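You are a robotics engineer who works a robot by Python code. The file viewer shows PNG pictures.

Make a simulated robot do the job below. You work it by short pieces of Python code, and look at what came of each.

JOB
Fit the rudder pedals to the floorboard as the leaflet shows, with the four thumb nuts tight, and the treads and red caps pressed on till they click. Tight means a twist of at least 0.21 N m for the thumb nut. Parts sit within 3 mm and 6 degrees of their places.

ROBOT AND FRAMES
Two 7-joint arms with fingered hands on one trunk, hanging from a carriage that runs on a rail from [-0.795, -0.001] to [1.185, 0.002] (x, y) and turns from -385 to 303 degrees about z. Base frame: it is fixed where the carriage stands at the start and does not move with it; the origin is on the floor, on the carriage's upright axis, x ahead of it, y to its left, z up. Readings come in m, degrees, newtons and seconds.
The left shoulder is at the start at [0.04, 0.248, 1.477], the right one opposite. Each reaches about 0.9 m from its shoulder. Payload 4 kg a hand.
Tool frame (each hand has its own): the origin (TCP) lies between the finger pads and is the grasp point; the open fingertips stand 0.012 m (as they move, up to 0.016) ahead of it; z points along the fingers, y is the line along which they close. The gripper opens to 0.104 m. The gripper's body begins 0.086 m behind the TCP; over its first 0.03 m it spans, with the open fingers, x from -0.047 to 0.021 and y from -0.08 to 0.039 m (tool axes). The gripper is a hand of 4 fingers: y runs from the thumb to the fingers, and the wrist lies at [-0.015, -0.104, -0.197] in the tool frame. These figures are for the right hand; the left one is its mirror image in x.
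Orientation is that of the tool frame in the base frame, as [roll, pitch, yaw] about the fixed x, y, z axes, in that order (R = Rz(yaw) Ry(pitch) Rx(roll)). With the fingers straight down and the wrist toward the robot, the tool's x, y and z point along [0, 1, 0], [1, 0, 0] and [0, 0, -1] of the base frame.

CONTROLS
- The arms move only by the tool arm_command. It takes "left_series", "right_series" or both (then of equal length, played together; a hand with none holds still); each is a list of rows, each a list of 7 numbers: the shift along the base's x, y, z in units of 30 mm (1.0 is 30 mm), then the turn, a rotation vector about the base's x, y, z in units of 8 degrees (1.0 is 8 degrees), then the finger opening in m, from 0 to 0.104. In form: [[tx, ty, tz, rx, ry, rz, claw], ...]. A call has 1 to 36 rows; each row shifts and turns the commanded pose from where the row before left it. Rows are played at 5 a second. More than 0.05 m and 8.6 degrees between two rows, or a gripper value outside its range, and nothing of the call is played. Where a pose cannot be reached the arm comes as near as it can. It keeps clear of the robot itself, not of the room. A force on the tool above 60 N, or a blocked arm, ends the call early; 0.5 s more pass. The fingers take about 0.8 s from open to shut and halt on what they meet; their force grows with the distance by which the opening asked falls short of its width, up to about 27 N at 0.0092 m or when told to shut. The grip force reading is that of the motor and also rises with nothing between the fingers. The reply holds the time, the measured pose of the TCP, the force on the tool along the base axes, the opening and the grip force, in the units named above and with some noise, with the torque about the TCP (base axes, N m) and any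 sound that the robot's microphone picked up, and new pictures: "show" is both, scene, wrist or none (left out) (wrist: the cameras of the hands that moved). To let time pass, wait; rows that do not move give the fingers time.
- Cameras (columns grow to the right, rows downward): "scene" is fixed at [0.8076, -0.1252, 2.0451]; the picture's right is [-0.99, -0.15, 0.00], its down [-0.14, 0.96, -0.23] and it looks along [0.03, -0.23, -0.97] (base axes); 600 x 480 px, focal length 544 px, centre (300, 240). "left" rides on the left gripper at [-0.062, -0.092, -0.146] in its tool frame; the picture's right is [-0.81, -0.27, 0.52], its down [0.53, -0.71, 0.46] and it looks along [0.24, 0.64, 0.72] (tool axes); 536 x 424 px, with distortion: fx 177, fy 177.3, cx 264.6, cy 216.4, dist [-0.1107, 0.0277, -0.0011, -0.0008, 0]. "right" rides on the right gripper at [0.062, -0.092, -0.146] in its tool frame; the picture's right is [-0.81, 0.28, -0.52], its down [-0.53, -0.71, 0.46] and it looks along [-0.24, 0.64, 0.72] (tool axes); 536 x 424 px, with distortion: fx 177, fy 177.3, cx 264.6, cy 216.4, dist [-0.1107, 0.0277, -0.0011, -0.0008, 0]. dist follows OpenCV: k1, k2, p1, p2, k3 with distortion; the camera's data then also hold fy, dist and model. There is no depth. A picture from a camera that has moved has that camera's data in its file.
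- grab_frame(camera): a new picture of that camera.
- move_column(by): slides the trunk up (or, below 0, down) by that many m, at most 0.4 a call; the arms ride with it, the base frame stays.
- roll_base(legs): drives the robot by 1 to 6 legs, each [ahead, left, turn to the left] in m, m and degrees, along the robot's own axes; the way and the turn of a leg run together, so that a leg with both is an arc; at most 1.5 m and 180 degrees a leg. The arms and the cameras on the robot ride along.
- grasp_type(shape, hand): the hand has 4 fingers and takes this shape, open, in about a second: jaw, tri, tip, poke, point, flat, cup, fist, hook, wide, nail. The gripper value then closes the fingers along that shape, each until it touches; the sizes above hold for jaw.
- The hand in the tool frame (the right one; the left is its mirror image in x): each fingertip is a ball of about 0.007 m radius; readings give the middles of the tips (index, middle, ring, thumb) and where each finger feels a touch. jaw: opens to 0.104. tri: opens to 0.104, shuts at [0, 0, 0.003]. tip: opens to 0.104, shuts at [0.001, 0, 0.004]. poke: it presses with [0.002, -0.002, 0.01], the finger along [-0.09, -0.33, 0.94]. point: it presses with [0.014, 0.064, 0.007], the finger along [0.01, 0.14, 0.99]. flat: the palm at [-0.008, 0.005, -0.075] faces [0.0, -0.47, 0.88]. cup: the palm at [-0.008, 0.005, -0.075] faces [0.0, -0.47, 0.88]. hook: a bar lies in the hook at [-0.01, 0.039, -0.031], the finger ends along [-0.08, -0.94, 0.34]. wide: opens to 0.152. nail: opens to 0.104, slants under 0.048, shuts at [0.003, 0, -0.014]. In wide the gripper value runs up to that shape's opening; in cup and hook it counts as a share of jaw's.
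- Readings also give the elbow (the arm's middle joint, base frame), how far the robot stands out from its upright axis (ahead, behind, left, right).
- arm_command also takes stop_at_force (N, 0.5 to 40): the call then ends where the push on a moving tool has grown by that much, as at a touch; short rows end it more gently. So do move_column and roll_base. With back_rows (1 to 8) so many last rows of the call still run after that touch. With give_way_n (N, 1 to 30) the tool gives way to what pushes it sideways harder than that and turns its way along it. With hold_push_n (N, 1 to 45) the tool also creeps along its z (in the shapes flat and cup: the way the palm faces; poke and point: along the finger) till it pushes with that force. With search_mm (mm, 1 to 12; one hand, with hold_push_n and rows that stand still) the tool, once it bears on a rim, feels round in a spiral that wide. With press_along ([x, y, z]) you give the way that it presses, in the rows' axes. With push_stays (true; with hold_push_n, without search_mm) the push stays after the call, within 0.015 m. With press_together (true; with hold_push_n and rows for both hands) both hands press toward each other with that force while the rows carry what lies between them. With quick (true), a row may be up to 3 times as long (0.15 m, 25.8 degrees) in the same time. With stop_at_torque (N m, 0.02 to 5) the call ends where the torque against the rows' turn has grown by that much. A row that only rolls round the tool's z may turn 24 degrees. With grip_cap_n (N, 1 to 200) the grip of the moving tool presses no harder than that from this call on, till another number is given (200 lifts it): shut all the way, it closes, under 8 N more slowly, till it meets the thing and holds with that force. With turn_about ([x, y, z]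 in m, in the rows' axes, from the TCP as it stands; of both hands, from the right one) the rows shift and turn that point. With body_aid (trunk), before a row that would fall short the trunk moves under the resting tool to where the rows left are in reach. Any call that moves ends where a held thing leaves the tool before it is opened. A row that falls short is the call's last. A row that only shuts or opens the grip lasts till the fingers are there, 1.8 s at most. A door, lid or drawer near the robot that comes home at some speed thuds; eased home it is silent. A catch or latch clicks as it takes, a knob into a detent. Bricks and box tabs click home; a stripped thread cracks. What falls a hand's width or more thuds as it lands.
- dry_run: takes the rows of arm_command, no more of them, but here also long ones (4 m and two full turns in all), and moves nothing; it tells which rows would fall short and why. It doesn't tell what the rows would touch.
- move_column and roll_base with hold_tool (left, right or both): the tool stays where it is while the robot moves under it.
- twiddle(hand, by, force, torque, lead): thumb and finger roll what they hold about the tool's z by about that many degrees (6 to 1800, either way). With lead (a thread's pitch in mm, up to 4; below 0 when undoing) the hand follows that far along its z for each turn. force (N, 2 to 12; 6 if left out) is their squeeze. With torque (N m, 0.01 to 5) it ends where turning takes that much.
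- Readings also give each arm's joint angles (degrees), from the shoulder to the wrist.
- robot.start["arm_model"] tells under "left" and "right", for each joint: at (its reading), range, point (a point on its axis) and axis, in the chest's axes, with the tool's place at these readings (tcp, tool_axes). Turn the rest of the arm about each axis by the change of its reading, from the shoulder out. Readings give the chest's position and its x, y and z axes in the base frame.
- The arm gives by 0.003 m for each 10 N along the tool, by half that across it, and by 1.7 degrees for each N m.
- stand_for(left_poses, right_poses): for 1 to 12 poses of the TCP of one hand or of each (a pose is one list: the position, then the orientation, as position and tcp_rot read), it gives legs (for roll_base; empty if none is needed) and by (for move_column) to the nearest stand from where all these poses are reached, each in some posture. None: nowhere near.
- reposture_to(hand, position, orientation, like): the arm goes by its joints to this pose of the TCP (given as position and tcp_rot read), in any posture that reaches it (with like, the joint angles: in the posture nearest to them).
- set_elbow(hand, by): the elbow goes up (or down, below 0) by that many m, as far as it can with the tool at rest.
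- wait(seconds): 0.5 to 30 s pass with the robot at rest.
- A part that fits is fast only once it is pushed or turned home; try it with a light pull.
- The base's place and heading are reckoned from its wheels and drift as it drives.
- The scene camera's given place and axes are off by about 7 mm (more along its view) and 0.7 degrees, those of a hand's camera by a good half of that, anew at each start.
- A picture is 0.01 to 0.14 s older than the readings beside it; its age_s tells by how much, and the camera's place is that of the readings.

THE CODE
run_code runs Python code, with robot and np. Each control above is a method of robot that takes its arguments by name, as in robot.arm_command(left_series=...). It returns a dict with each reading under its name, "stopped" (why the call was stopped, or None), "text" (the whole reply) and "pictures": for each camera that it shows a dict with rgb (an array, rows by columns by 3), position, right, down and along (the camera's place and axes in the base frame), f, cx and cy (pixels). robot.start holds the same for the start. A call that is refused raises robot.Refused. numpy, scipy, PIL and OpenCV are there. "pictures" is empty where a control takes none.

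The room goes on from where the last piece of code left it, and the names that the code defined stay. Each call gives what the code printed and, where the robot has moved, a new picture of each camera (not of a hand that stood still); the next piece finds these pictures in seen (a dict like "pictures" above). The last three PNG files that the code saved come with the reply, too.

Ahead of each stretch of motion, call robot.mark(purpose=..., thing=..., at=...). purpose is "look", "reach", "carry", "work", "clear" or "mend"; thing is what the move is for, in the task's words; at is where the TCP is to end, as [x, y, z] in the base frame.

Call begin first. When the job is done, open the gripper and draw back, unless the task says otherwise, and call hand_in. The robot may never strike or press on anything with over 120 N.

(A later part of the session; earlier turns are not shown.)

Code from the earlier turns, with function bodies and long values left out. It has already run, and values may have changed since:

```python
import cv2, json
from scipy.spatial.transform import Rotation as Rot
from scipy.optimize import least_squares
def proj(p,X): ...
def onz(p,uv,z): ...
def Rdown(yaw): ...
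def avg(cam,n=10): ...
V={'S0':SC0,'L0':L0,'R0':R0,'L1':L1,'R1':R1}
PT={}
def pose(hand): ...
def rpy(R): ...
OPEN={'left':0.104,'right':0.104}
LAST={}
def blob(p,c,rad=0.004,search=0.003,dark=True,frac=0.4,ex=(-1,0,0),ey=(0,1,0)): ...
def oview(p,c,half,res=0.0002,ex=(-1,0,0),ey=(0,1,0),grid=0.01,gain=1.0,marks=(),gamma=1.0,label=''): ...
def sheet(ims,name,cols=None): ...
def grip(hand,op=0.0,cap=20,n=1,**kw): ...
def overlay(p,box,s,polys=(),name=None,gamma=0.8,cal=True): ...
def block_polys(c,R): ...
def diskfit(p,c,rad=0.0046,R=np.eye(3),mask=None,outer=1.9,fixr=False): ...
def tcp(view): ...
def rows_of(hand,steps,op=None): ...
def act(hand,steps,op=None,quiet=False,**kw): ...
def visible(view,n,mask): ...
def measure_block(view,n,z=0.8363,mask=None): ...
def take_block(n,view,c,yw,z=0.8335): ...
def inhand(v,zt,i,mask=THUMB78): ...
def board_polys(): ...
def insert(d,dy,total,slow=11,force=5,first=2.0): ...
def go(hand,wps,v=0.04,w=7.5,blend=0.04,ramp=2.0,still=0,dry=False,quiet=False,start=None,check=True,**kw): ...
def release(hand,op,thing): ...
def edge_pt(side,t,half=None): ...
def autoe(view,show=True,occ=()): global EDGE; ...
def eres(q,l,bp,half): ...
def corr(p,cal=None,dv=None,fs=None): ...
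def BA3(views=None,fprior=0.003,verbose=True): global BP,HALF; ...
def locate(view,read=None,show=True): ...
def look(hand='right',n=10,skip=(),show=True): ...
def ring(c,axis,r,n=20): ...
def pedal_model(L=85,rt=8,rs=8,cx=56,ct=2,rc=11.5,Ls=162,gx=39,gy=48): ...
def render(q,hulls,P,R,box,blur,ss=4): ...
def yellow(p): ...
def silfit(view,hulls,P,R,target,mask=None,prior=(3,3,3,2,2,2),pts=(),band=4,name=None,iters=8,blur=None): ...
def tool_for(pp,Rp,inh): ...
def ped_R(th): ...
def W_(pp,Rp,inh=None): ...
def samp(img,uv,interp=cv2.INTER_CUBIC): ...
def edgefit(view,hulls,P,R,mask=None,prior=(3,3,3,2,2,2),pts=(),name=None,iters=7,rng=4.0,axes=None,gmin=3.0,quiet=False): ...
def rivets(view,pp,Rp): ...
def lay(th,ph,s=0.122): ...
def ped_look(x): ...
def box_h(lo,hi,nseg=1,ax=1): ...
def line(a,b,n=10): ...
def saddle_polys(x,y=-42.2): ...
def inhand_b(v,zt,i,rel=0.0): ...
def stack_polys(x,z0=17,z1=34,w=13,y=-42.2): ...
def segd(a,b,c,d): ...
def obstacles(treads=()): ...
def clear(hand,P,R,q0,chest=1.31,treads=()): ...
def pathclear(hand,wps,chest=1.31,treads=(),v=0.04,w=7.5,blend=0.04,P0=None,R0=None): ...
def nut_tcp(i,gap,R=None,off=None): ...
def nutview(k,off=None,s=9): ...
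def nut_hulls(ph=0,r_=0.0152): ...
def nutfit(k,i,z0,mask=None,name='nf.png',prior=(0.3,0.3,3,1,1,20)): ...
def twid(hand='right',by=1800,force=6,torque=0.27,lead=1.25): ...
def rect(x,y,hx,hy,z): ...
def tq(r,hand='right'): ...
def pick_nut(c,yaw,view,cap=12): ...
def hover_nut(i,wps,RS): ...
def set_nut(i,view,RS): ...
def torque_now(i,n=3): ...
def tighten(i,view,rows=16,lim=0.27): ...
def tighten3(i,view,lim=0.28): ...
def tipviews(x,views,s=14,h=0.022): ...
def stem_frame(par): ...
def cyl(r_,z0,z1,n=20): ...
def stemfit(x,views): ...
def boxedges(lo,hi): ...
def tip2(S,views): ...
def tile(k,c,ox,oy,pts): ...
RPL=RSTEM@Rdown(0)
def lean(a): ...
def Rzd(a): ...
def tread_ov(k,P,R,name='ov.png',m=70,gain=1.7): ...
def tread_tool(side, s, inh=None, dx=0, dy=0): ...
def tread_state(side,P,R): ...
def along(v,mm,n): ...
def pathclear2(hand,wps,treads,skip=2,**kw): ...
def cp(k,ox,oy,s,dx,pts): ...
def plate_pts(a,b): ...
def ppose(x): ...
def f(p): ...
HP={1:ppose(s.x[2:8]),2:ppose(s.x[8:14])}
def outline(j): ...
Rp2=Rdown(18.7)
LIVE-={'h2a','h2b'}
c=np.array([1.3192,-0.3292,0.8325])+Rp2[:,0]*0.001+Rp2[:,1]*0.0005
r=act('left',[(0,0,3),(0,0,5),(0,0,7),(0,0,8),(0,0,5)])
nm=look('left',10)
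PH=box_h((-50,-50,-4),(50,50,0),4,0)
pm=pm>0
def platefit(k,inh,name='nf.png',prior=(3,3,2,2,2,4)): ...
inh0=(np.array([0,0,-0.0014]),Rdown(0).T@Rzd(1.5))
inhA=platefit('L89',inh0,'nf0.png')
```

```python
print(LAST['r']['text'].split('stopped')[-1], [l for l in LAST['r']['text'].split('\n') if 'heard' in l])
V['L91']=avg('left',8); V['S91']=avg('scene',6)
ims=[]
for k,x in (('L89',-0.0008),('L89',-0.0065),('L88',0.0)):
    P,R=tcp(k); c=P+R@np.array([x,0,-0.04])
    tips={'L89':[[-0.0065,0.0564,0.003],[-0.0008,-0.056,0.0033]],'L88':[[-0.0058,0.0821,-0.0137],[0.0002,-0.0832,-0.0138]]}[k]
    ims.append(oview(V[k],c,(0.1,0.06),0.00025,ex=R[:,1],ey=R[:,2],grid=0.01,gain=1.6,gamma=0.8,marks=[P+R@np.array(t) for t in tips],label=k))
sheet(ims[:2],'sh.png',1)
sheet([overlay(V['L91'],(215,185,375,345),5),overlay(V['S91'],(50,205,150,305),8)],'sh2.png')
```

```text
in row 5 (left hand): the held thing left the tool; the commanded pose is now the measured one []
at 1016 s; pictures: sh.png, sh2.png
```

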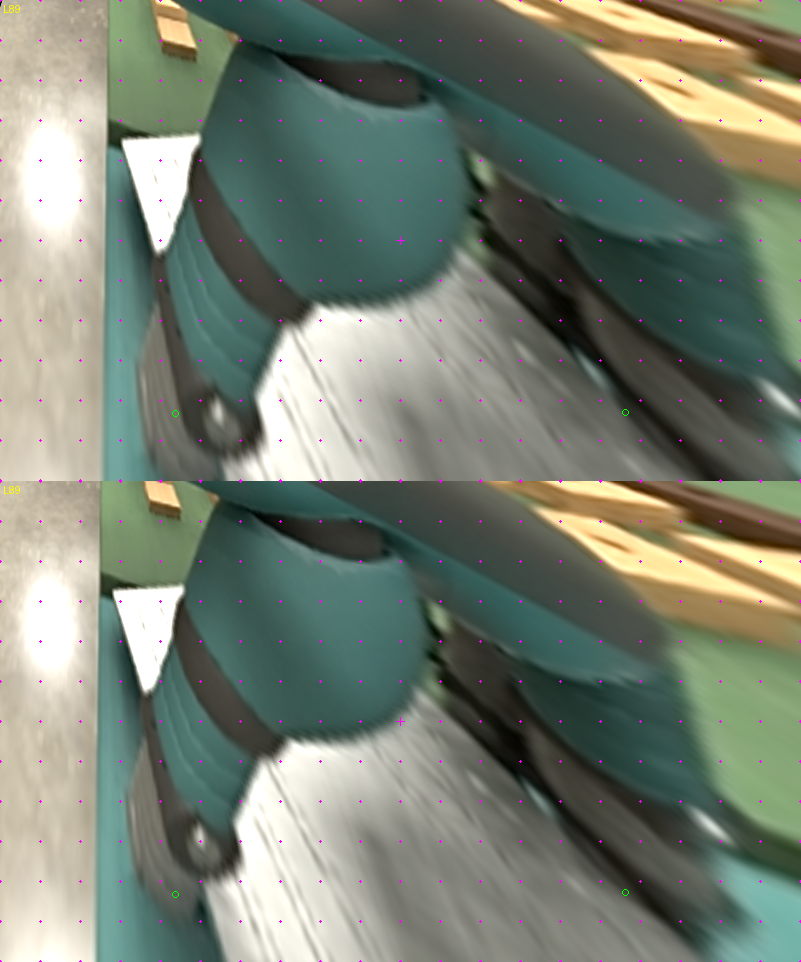

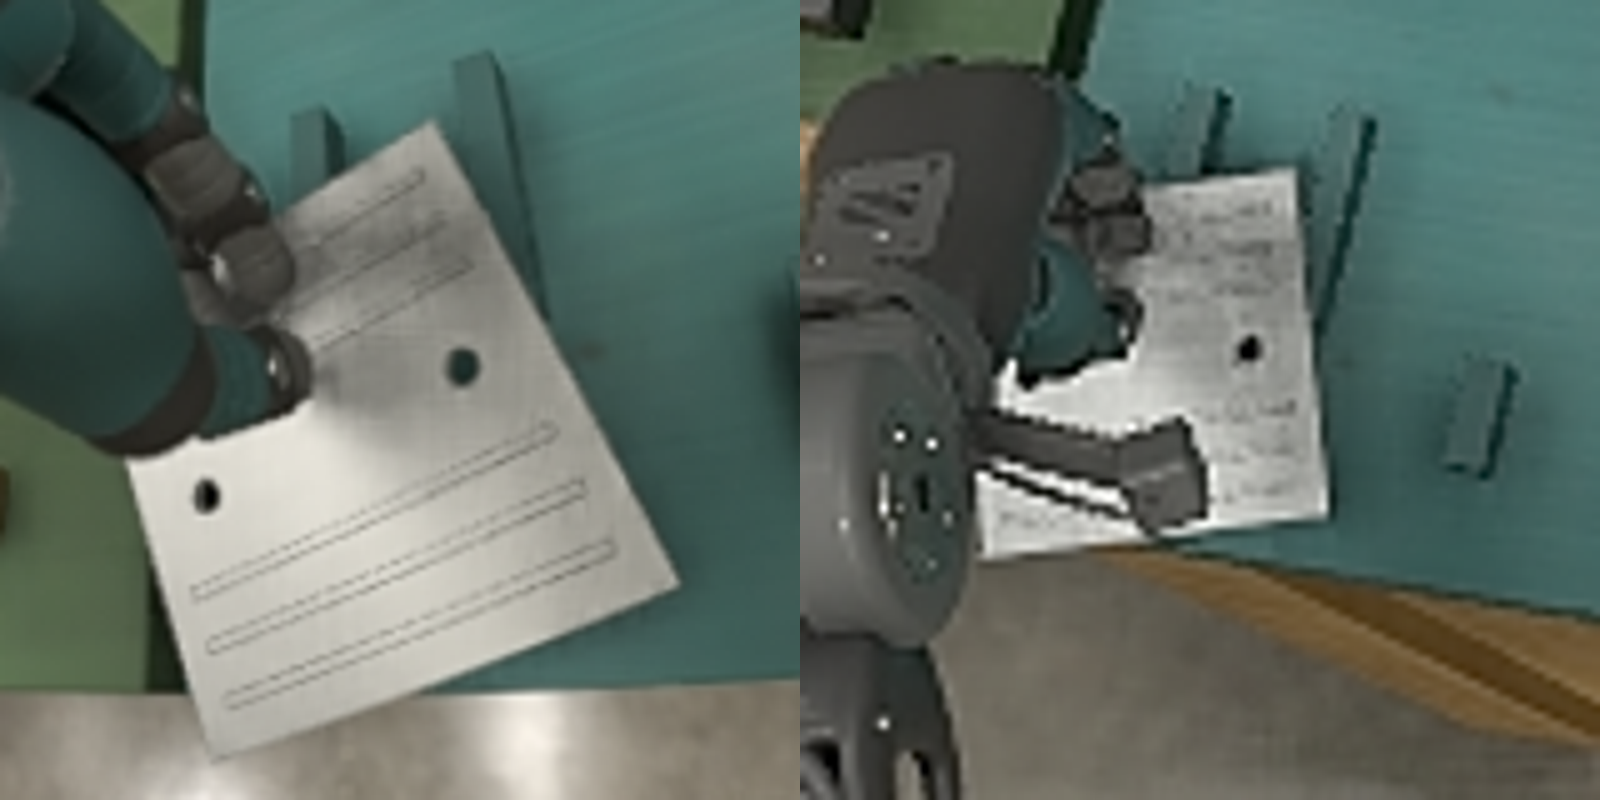

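```python
ims=[]
for k,rk in (('L47','R46'),('L3','R3'),('L37','R38'),('L84',None)):
    if rk: P,R=tcp(rk)
    else: P,R=np.array([0.9326,-0.5392,1.0243]),RPL
    c=P+R@np.array([0,0,-0.04])
    ims.append(oview(V[k],c,(0.09,0.075),0.0003,ex=R[:,1],ey=R[:,2],grid=0.02,gain=1.6,gamma=0.8,label=k))
sheet(ims,'sh.png',2)
sheet([overlay(V['R71'],(110,0,250,110),6,gamma=0.6),overlay(V['S88'],(60,130,180,220),7,gamma=0.7)],'sh2.png')
```

```text
at 1016 s; pictures: sh.png, sh2.png
```

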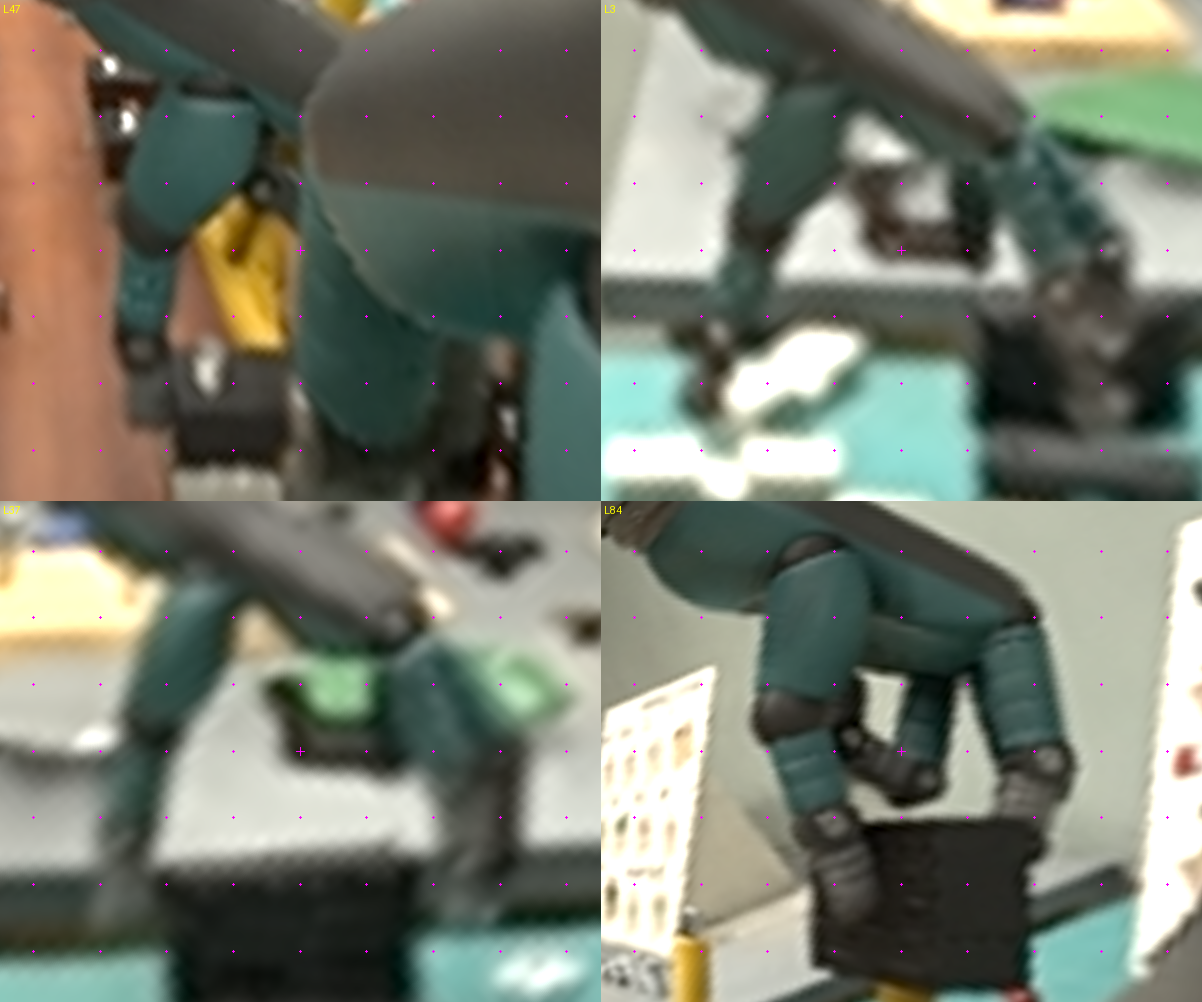

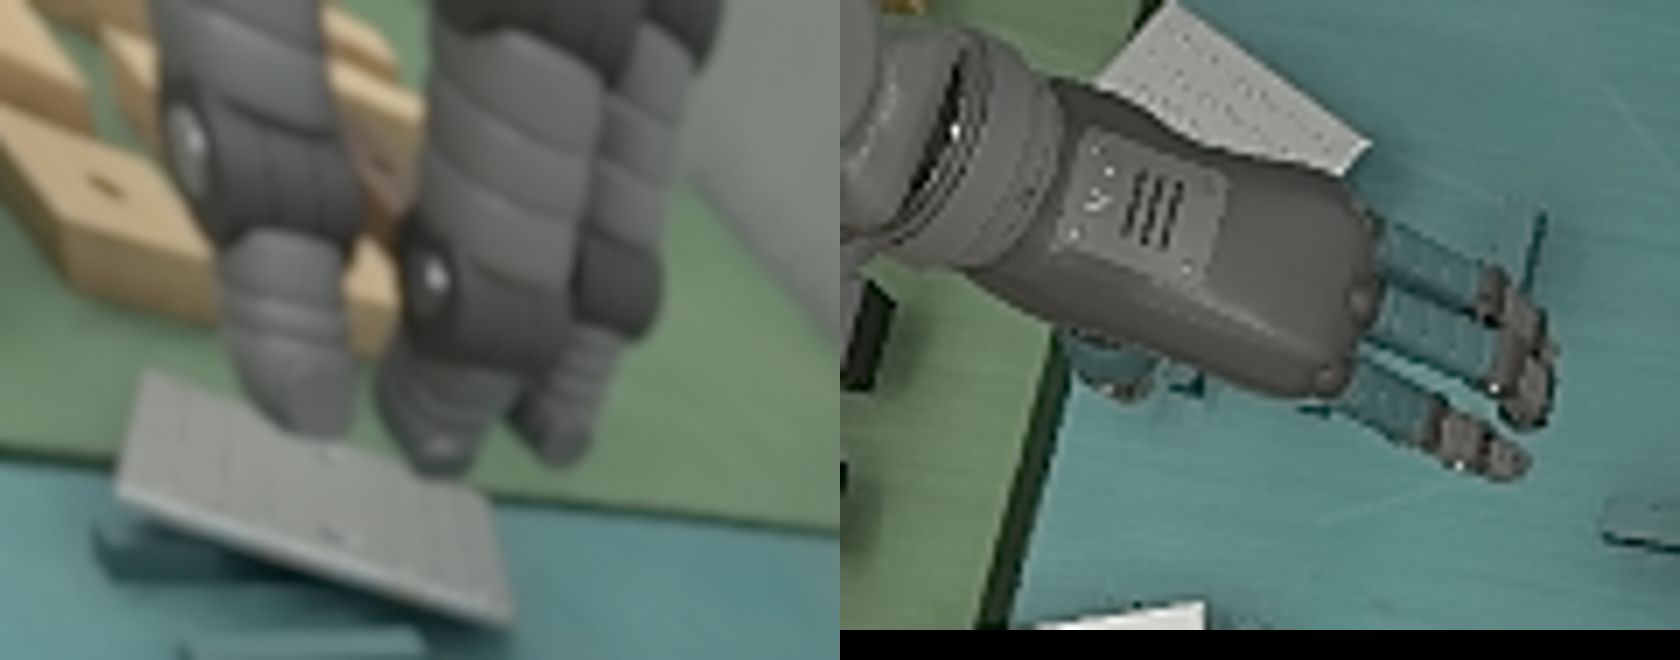

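```python
o=cp('L91',215,185,5,0,dict(A=(436,119),B=(682,585),C=(216,765),n=(462,367),f=(207,496)))+cp('S91',50,205,8,800,dict(A=(1297,167),B=(1329,516),C=(983,560),n=(1249,347)))
V['L91']['dv']=V['L90']['dv']
def fitplate(o,x0):
    M=plate_pts(50,50)
    def f(x):
        P,R=ppose(x); return np.concatenate([(proj(corr(V[k]),P+R@np.array(M[n])/1000)-uv)/(0.25 if n in 'nf' else 0.5) for k,n,uv in o])
    s=least_squares(f,x0,loss='soft_l1'); P,R=ppose(s.x)
    print(s.x.round(1),np.sqrt(np.mean(s.fun**2)).round(2),{n:(P+R@np.array(v)/1000).round(4).tolist() for n,v in M.items()},R[:,2].round(3)); return P,R
HP[2]=fitplate(o,[1319,-312,830,-8,0,18]); PA=PB=50
overlay(V['L91'],(215,185,375,345),5,[outline(2)],'ov.png')
print(onz(corr(V['L91']),np.array([215+600/5,185+690/5]),0.8202),onz(corr(V['L91']),np.array([215+790/5,185+681/5]),0.8202))
```

```text
[1312.7 -306.6  831.8   -9.1    2.9   16.3] 0.5 {'A': [1.279, -0.3679, 0.8422], 'B': [1.2505, -0.2734, 0.8265], 'C': [1.3464, -0.2454, 0.8214], 'D': [1.3748, -0.3399, 0.8371], 'n': [1.282, -0.3156, 0.8334], 'f': [1.3433, -0.2977, 0.8302]} [0.004 0.166 0.986]
[ 1.2678 -0.2581  0.8202] [ 1.2375 -0.2581  0.8202]
at 1016 s; pictures: ov.png
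```

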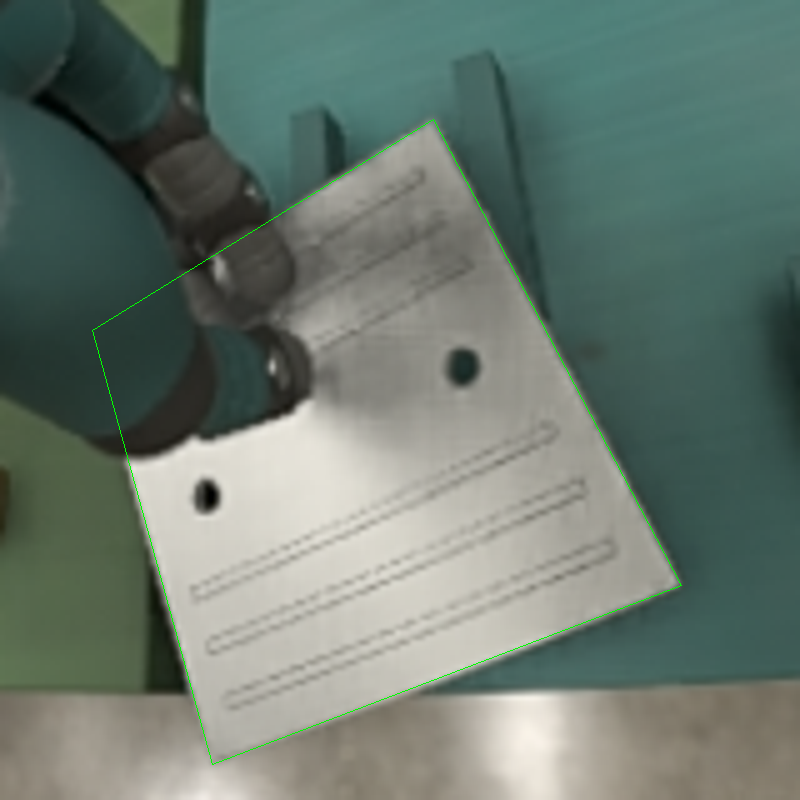

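```python
Pp,Rp=HP[2]; Rg=Rp@Rdown(0)
G0=np.array([0.008,-0.006,-0.0045])
c=Pp+Rp@G0; pre=c+Rp[:,2]*0.022
robot.mark(purpose='mend',thing='heel plate',at=c.tolist())
P,R=pose('left'); OPEN['left']=0.0366
r=go('left',[(P+[0,0.004,0.008],None,0.128),(pre+Rp[:,2]*0.008,Rg,0.128),(pre,Rg,0.128)],v=0.006,w=3,ramp=1,blend=0.006,still=2,grip_cap_n=200)
print(r['left_fingertips'])
nm=look('left',8); P,R=tcp(nm); print(nm,Rp.T@(P-Pp)*1000,Rot.from_matrix(Rg.T@R).as_rotvec(degrees=True).round(1))
overlay(V[nm],(190,160,370,340),5,[outline(2),Pp+Rp[:,0]*0.032,Pp-Rp[:,0]*0.032],'ov.png')
```

```text
t=1018.5 stopped=None
 left: pos [1.3227, -0.3061, 0.8504] rot [170.7, 2.9, 16.3] F [0.5, 0.4, 0.3] T [-0.01, -0.02, 0.0] open 0.1268 grip 0.1 q [-41.5, 12.4, 35.8, 120.9, 40.2, -44.1, -8.5]
   left_mean force: [0.23, -0.25, -0.5]
   right_mean force: [-0.15, 0.25, -0.36]
   left joints allow a turn about the tool's z of: [210.0, -40.0]
 chest z 1.3063
[[-0.0063, 0.0708, -0.0041], [0.0109, 0.0712, -0.003], [0.0282, 0.0716, -0.0069], [0.0001, -0.0714, -0.0054]]
L91 dv [0.33 0.01 1.16] [-0.01  0.    0.  ] sd [0.5  0.47 0.38] res {} {} edges 2 0.09
L91 [ 8.6458 -5.2903 18.2662] [ 0.  0. -0.]
at 1018 s; pictures: scene, left, ov.png
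```

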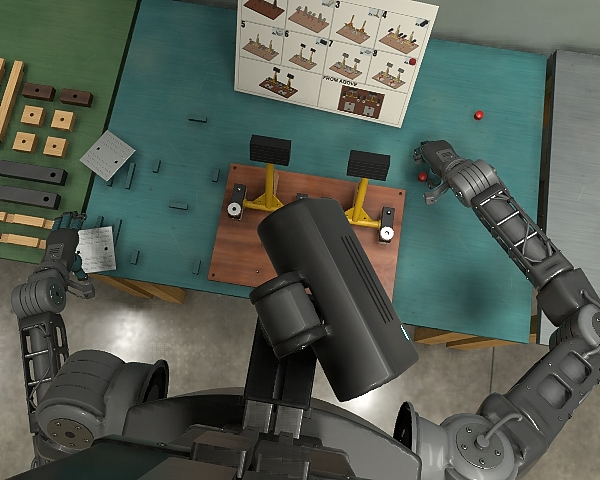

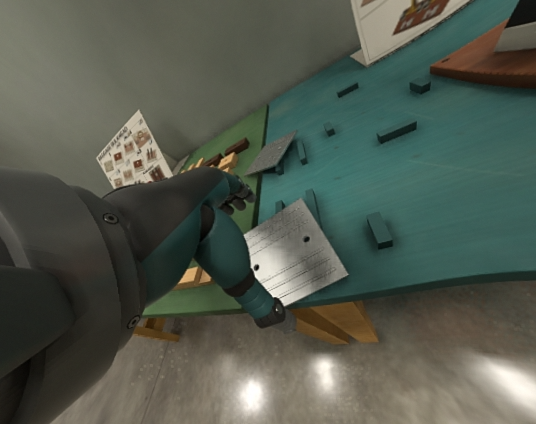

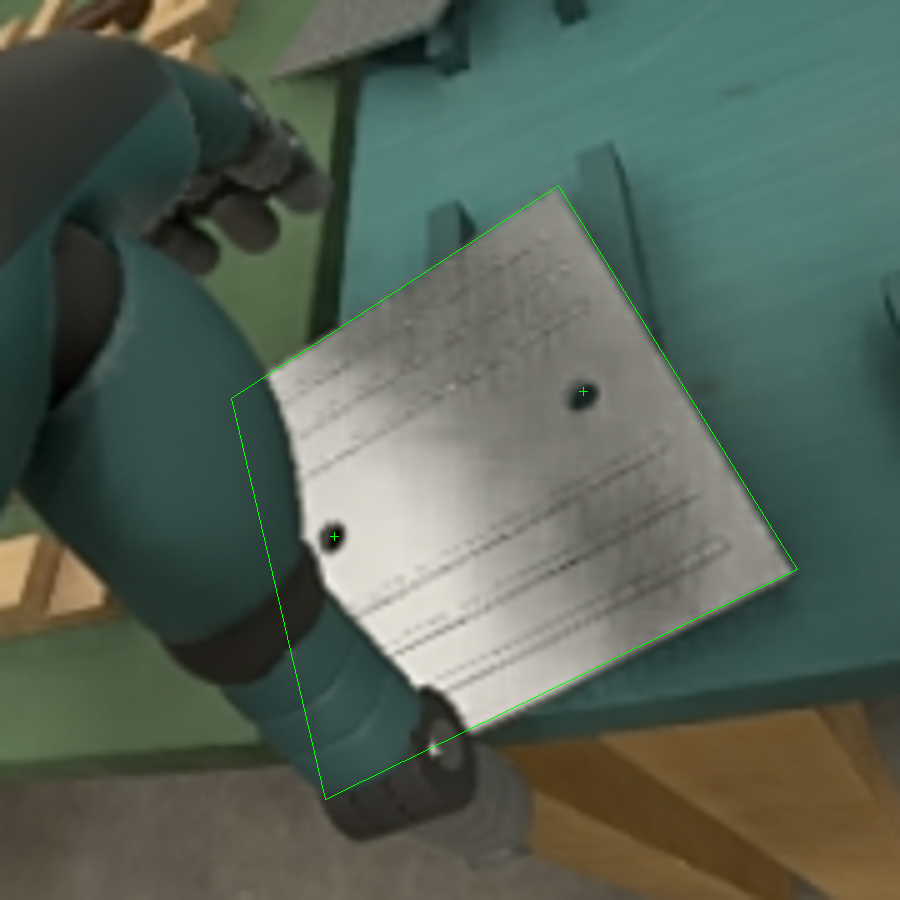

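```python
c=Pp+Rp@np.array([0.008,-0.0055,-0.005])
r=go('left',[(c,Rg,0.128)],v=0.005,w=3,ramp=1,start='L91',stop_at_force=4)
if not r['stopped']:
    r=grip('left',0.074,200,n=5)
    nm=look('left',8); P,R=tcp(nm); print(nm,Rp.T@(P-Pp)*1000)
    inhA=platefit(nm,(R.T@(Pp-P),R.T@Rp))
```

```text
t=1020.0 stopped=None
 left: pos [1.3218, -0.3099, 0.8276] rot [170.8, 2.9, 16.3] F [0.5, 0.9, 0.5] T [-0.02, 0.02, -0.01] open 0.1268 grip 0.0 q [-40.0, 12.3, 33.8, 117.1, 39.5, -41.5, -9.7]
   left joints allow a turn about the tool's z of: [210.0, -30.0]
 chest z 1.3063
t=1021.8 stopped=None
 left: pos [1.3202, -0.3076, 0.8279] rot [171.3, 2.9, 16.4] F [-1.0, 4.7, 3.2] T [0.22, 0.11, -0.06] open 0.0969 grip 27.4 q [-40.1, 12.5, 33.9, 117.3, 39.5, -42.1, -9.5]
   left_mean force: [-0.84, 2.67, 2.1]
   left_touch: [[-0.0068, 0.0472, -0.0075], [0.0109, 0.0469, -0.0027], [0.0279, 0.0473, -0.003], [-0.0004, -0.0531, -0.0029]]
   right_mean force: [-0.01, -0.07, -0.19]
   left joints allow a turn about the tool's z of: [210.0, -30.0]
 chest z 1.3063
[[-0.0059, 0.0527, 0.0047], [0.0111, 0.048, 0.0043], [0.0286, 0.0506, 0.0004], [0.0, -0.0592, 0.0024]]
L92 dv [-0.38  1.57 -1.29] [ 0.01 -0.01 -0.  ] sd [0.51 0.61 0.37] res {} {} edges 2 0.12
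L92 [ 7.306  -2.7195 -4.1316]
hole -1 [-39.8  -3.5  -4.1] [  6.32 -93.34   0.08]
fit [-0.35 -1.06 -0.52 -1.52 -2.98  0.4 ] sd [0.07 0.11 0.19 0.24 0.37 0.1 ] mad 0.11 bias -0.01 n 203
L92 plate in tool [-7.66 -1.68 -3.6 ] [-1.87 -3.    0.43]
at 1022 s; pictures: scene, left, nf.png
```

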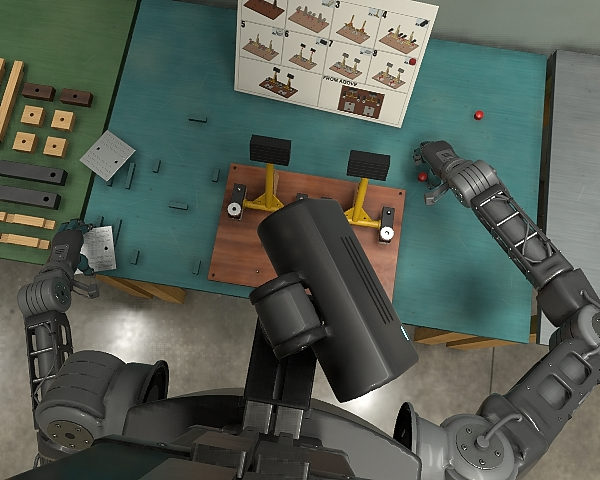

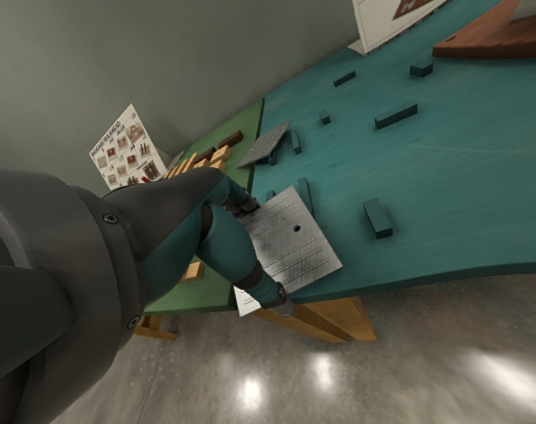

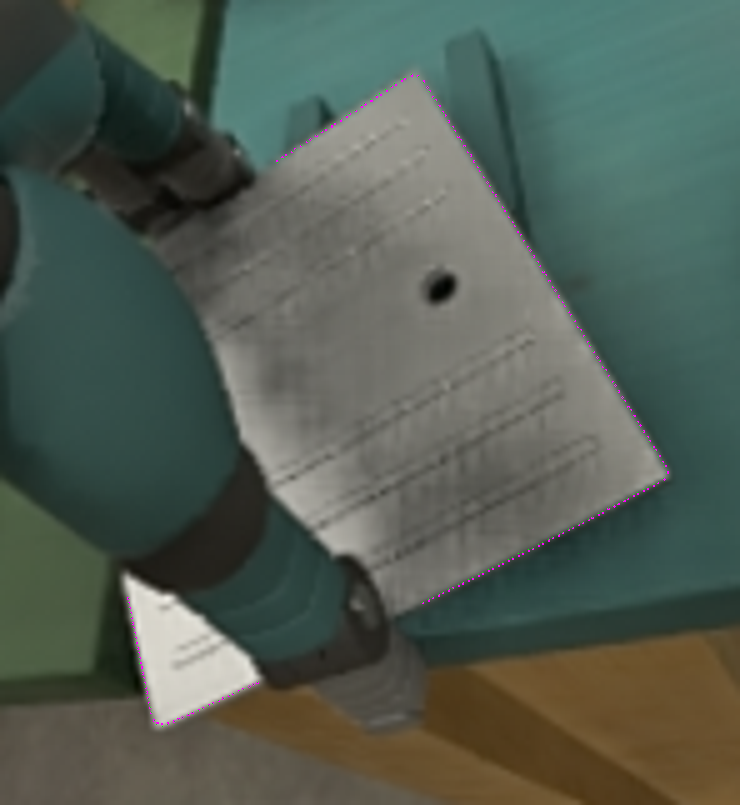

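```python
r=release('left',0.128,'heel plate')
robot.mark(purpose='mend',thing='heel plate',at=(Pp+Rp@np.array([0.008,0.006,-0.0055])).tolist())
d=Rp@np.array([0,11.5,-0.5])
r=act('left',[tuple(d*0.25),tuple(d*0.5),tuple(d*0.25)],stop_at_force=4)
nm=look('left',8); P,R=tcp(nm); print(nm,Rp.T@(P-Pp)*1000)
inhA=platefit(nm,(R.T@(Pp-P),R.T@Rp))
```

```text
released [1.3212, -0.309, 0.8276] 0.1323 [-0.2, -0.1, -0.2] []
t=1025.1 stopped=None
 left: pos [1.3182, -0.2972, 0.8252] rot [170.9, 3.0, 16.2] F [0.9, -1.0, -0.2] T [0.01, 0.01, -0.01] open 0.128 grip 0.0 q [-41.9, 11.7, 33.9, 117.8, 40.4, -40.4, -10.5]
   left joints allow a turn about the tool's z of: [210.0, -30.0]
 chest z 1.3063
L93 dv [-0.99  1.73  0.37] [-0.  0.  0.] sd [0.66 0.82 0.38] res {} {} edges 1 0.05
L93 [ 8.5725  7.6739 -5.0787]
hole -1 [-39.2   5.4  -5.2] [  5.87 -86.98   0.09]
fit [ 1.63 -1.24 -3.33 -1.45 -0.71 -0.15] sd [0.07 0.23 0.44 0.29 0.42 0.12] mad 0.2 bias 0.09 n 174
L93 plate in tool [-6.93  8.91 -1.78] [-1.55 -0.61 -0.11]
at 1025 s; pictures: scene, left, nf.png
```

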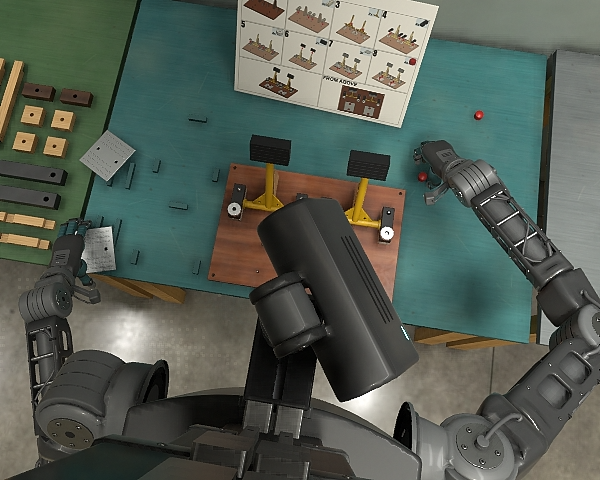

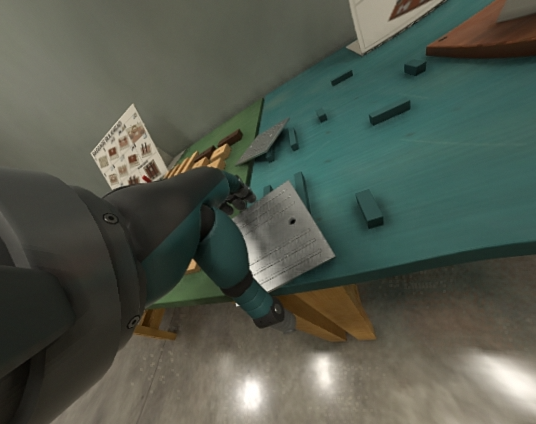

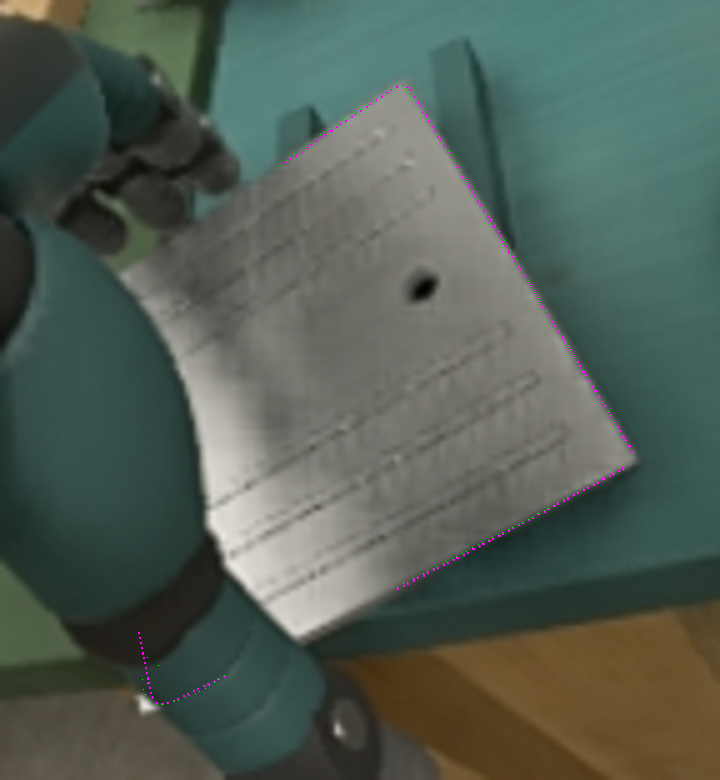

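```python
r=grip('left',0.070,200,n=6)
def watch(n=2):
    for j in range(n):
        r=robot.wait(seconds=0.5); LAST['r']=r
        print(r['time'],r['left_position'],'F',r['left_mean force'],'T',r['left_torque'],r['left_opening'],r['left_gripper_force'],r.get('left_touch'))
t=r.get('left_touch')
if t and t[3] is not None and t[0] is not None:
    robot.mark(purpose='carry',thing='heel plate',at=[0.9315,-0.3505,0.85])
    r=act('left',[tuple(Rp[:,2]*2)]*3); watch(2)
nm=look('left',8); P,R=tcp(nm); print(nm,Rp.T@(P-Pp)*1000)
inhA=platefit(nm,(np.array([-0.008,0.005,-0.004]),Rdown(0).T))
```

```text
t=1026.8 stopped=None
 left: pos [1.3182, -0.299, 0.8261] rot [171.3, 3.0, 16.3] F [-1.3, 0.6, 3.0] T [0.19, 0.12, 0.04] open 0.0963 grip 26.7 q [-41.8, 11.8, 34.1, 118.0, 40.3, -41.0, -10.2]
   left_mean force: [-0.35, 0.59, 1.65]
   left_touch: [[-0.0071, 0.0481, -0.0065], [0.0112, 0.0475, -0.005], [0.0266, 0.0478, -0.0041], [-0.0015, -0.0514, -0.0035]]
   right_mean force: [0.03, -0.02, 0.02]
   left joints allow a turn about the tool's z of: [210.0, -30.0]
 chest z 1.3063
[[-0.006, 0.0529, 0.0039], [0.011, 0.0487, 0.0044], [0.0266, 0.0515, -0.0006], [0.0009, -0.0583, 0.0021]]
t=1027.7 stopped=None
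 left: pos [1.3187, -0.2984, 0.8316] rot [171.2, 2.9, 16.3] F [0.1, 0.7, 1.1] T [0.08, 0.09, 0.01] open 0.091 grip 27.2 q [-42.2, 11.7, 34.4, 118.8, 40.3, -41.4, -9.9]
   left_touch: [[-0.0066, 0.0484, -0.0056], [0.0109, 0.048, -0.0045], [0.0257, 0.0476, -0.0035], [0.0015, -0.0519, 0.0009]]
   left joints allow a turn about the tool's z of: [210.0, -30.0]
 chest z 1.3063
1028.2 [1.3187, -0.2984, 0.8317] F [-0.63, 0.27, 1.41] T [0.11, 0.09, 0.01] 0.091 27.4 [[-0.0061, 0.0483, -0.0055], [0.0114, 0.0488, -0.0041], [0.0274, 0.0483, -0.0031], [0.0006, -0.0519, 0.0007]]
1028.7 [1.3187, -0.2984, 0.8317] F [-0.51, 0.19, 1.76] T [0.1, 0.07, -0.01] 0.091 27.1 [[-0.0067, 0.0479, -0.0049], [0.0115, 0.0478, -0.0031], [0.0273, 0.0479, -0.0039], [0.0005, -0.0518, 0.0006]]
L94 dv [ 0.75  1.21 -0.  ] [ 0.01 -0.01 -0.  ] sd [0.59 0.59 0.37] res {} {} edges 2 0.12
L94 [7.6907 5.9978 0.7625]
hole -1 [-38.9  -2.8  -4. ] [  6.7  -94.62   0.08]
fit [  2.13  -1.38 -10.76   0.96  -4.47  -0.55] sd [0.11 0.23 0.29 0.42 0.73 0.26] mad 0.82 bias 0.12 n 182
L94 plate in tool [-5.87  6.38  6.76] [ 0.96 -4.47 -0.55]
at 1029 s; pictures: scene, left, nf.png
```

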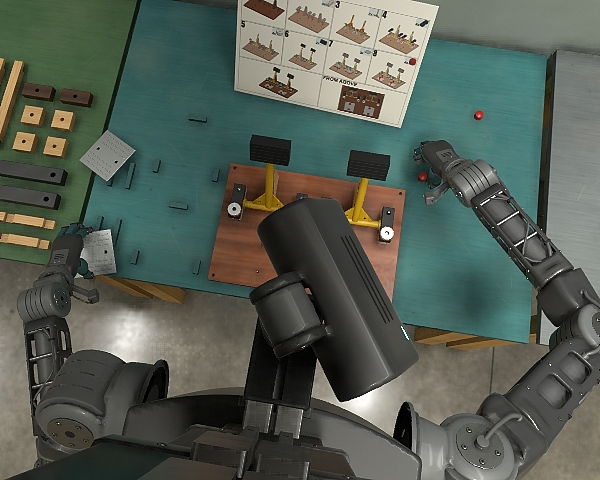

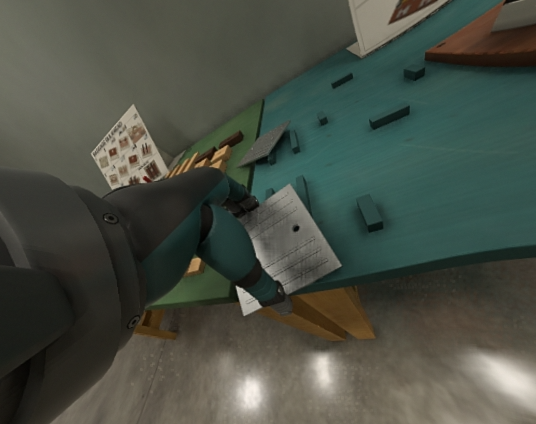

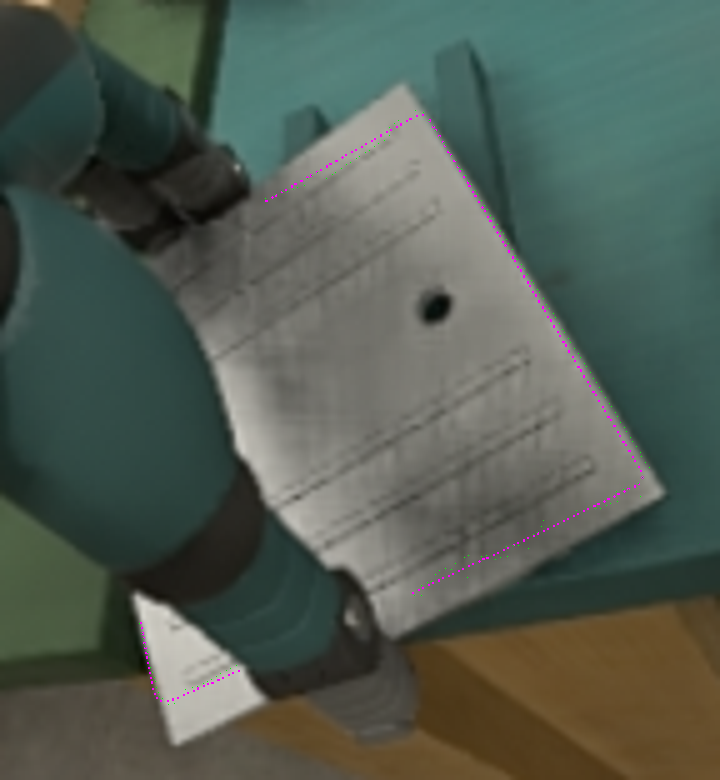

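```python
robot.mark(purpose='mend',thing='heel plate',at=[1.318,-0.299,0.827])
r=act('left',[tuple(-Rp[:,2]*2)]*2,quiet=True)
r=release('left',0.126,'heel plate')
nm=look('left',8); P,R=tcp(nm); print(nm,P)
V['S95']=avg('scene',6)
sheet([overlay(V[nm],(205,170,365,330),5),overlay(V['S95'],(50,205,150,305),8)],'sh2.png')
ims=[]
for k in ('L85','L92','L94'):
    p=dict(V[k]); p['rgb']=np.clip(p['rgb']*1.5,0,255); ims.append(overlay(p,(230,250,310,330),7))
sheet(ims,'sh.png')
```

```text
released [1.319, -0.2993, 0.8317] 0.1268 [-1.0, 0.2, 0.0] []
L95 dv [ 0.18 -0.29  0.15] [ 0.01 -0.   -0.  ] sd [0.49 0.5  0.35] res {} {} edges 2 0.09
L95 [ 1.3189 -0.299   0.8312]
at 1032 s; pictures: scene, left, sh2.png, sh.png
```

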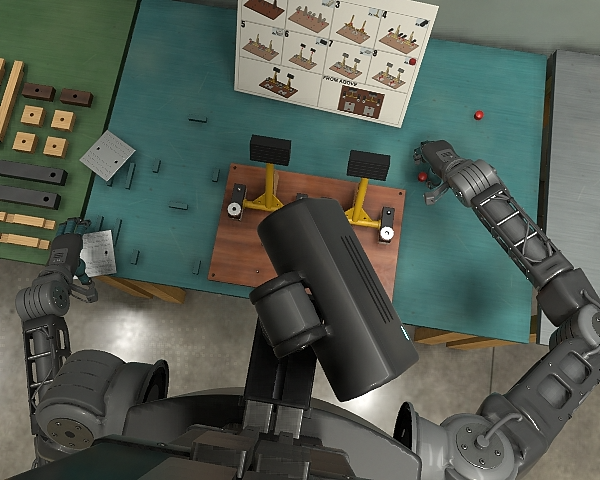

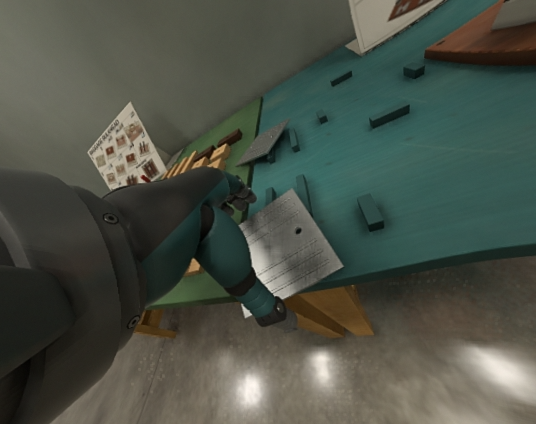

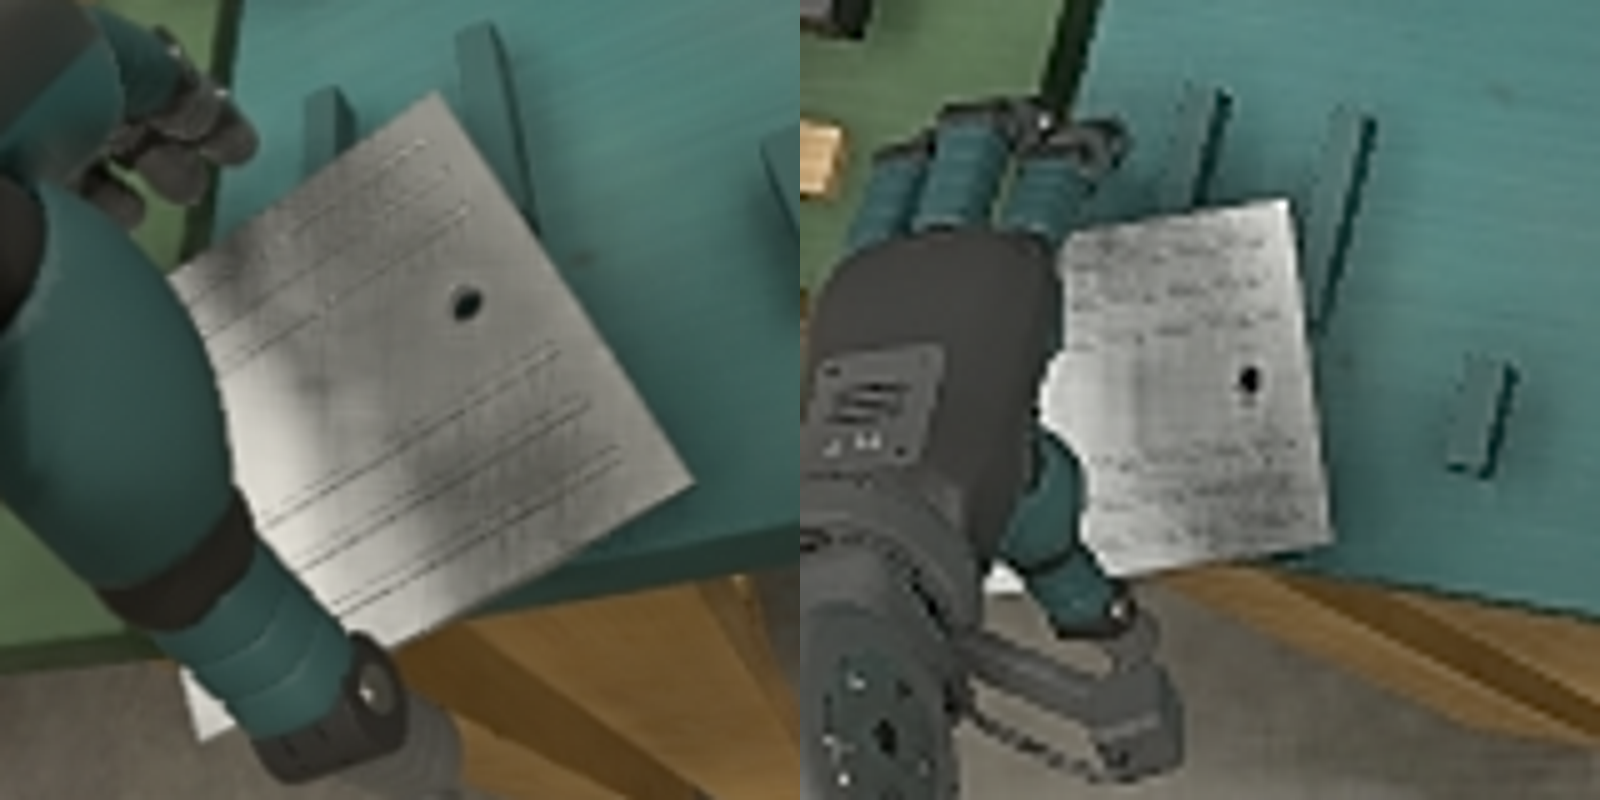

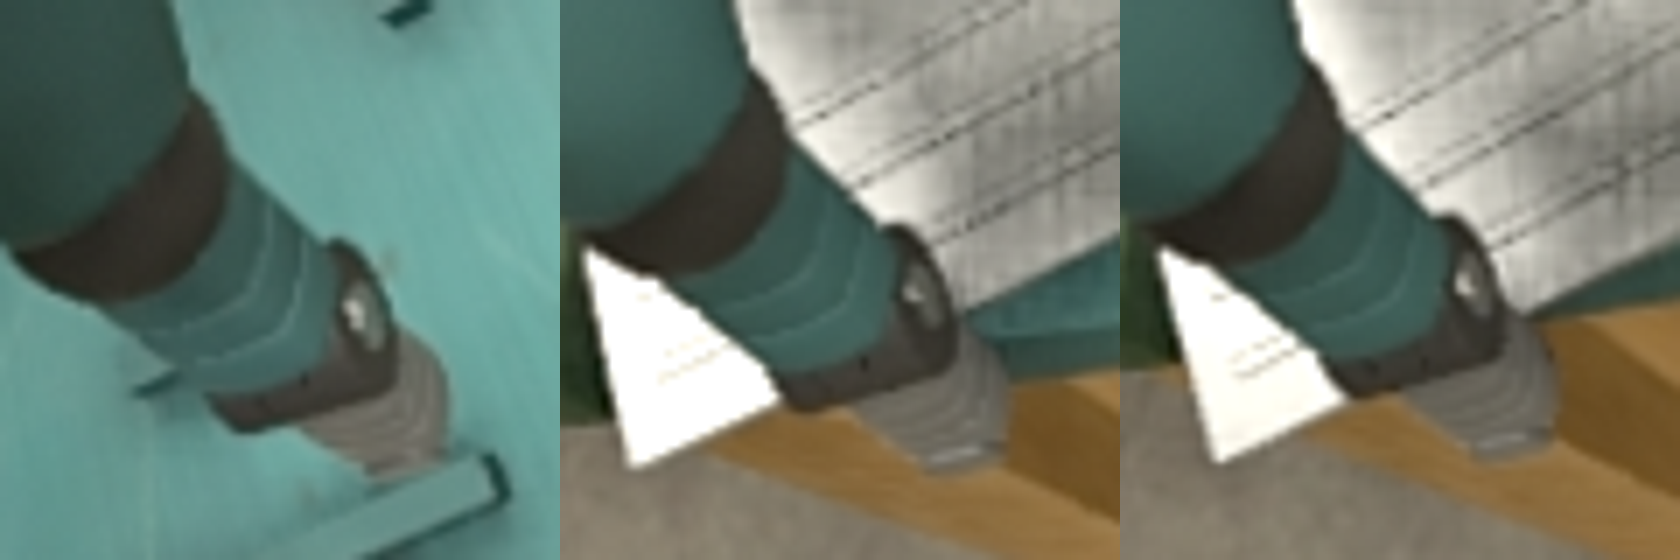

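```python
o=cp('L95',205,170,5,0,dict(A=(435,89),B=(695,483),C=(199,744),n=(467,303)))+cp('S95',50,205,8,800,dict(A=(1286,198),B=(1334,541),n=(1249,379)))
HP[2]=fitplate(o,[1311,-299,829,-8,2,18]); Pp,Rp=HP[2]
# neighbour bench height from its edge seen in two views
for k,uvs in (('L88',[(653/2.5,300/2.5),(644/2.5,560/2.5)]),):
    pass
c=np.array([1.365,-0.43,0.82]); ims=[]
for z in (0.8202,0.810):
    c[2]=z
    ims+=[oview(V[k],c,(0.025,0.03),0.00015,grid=0.005,gain=g,label='%s z=%.3f'%(k,z)) for k,g in (('S0',1.3),('L3',1.6),('L47',1.6),('L88',1.8))]
sheet(ims,'sh.png',4)
print({k:corr(V[k])['position'].round(3) for k in ('S0','L3','L47','L88')})
```

```text
[1311.2 -297.8  830.4  -10.     2.4   17.6] 0.48 {'A': [1.2788, -0.3597, 0.8411], 'B': [1.2484, -0.2661, 0.8237], 'C': [1.3436, -0.2359, 0.8196], 'D': [1.374, -0.3296, 0.837], 'n': [1.2807, -0.3075, 0.8317], 'f': [1.3417, -0.2882, 0.829]} [-0.014  0.178  0.984]
{'S0': array([ 0.811, -0.121,  2.047]), 'L3': array([ 1.302, -0.339,  1.166]), 'L47': array([ 1.313, -0.368,  1.104]), 'L88': array([ 1.233, -0.26 ,  1.019])}
at 1032 s; pictures: sh.png
```

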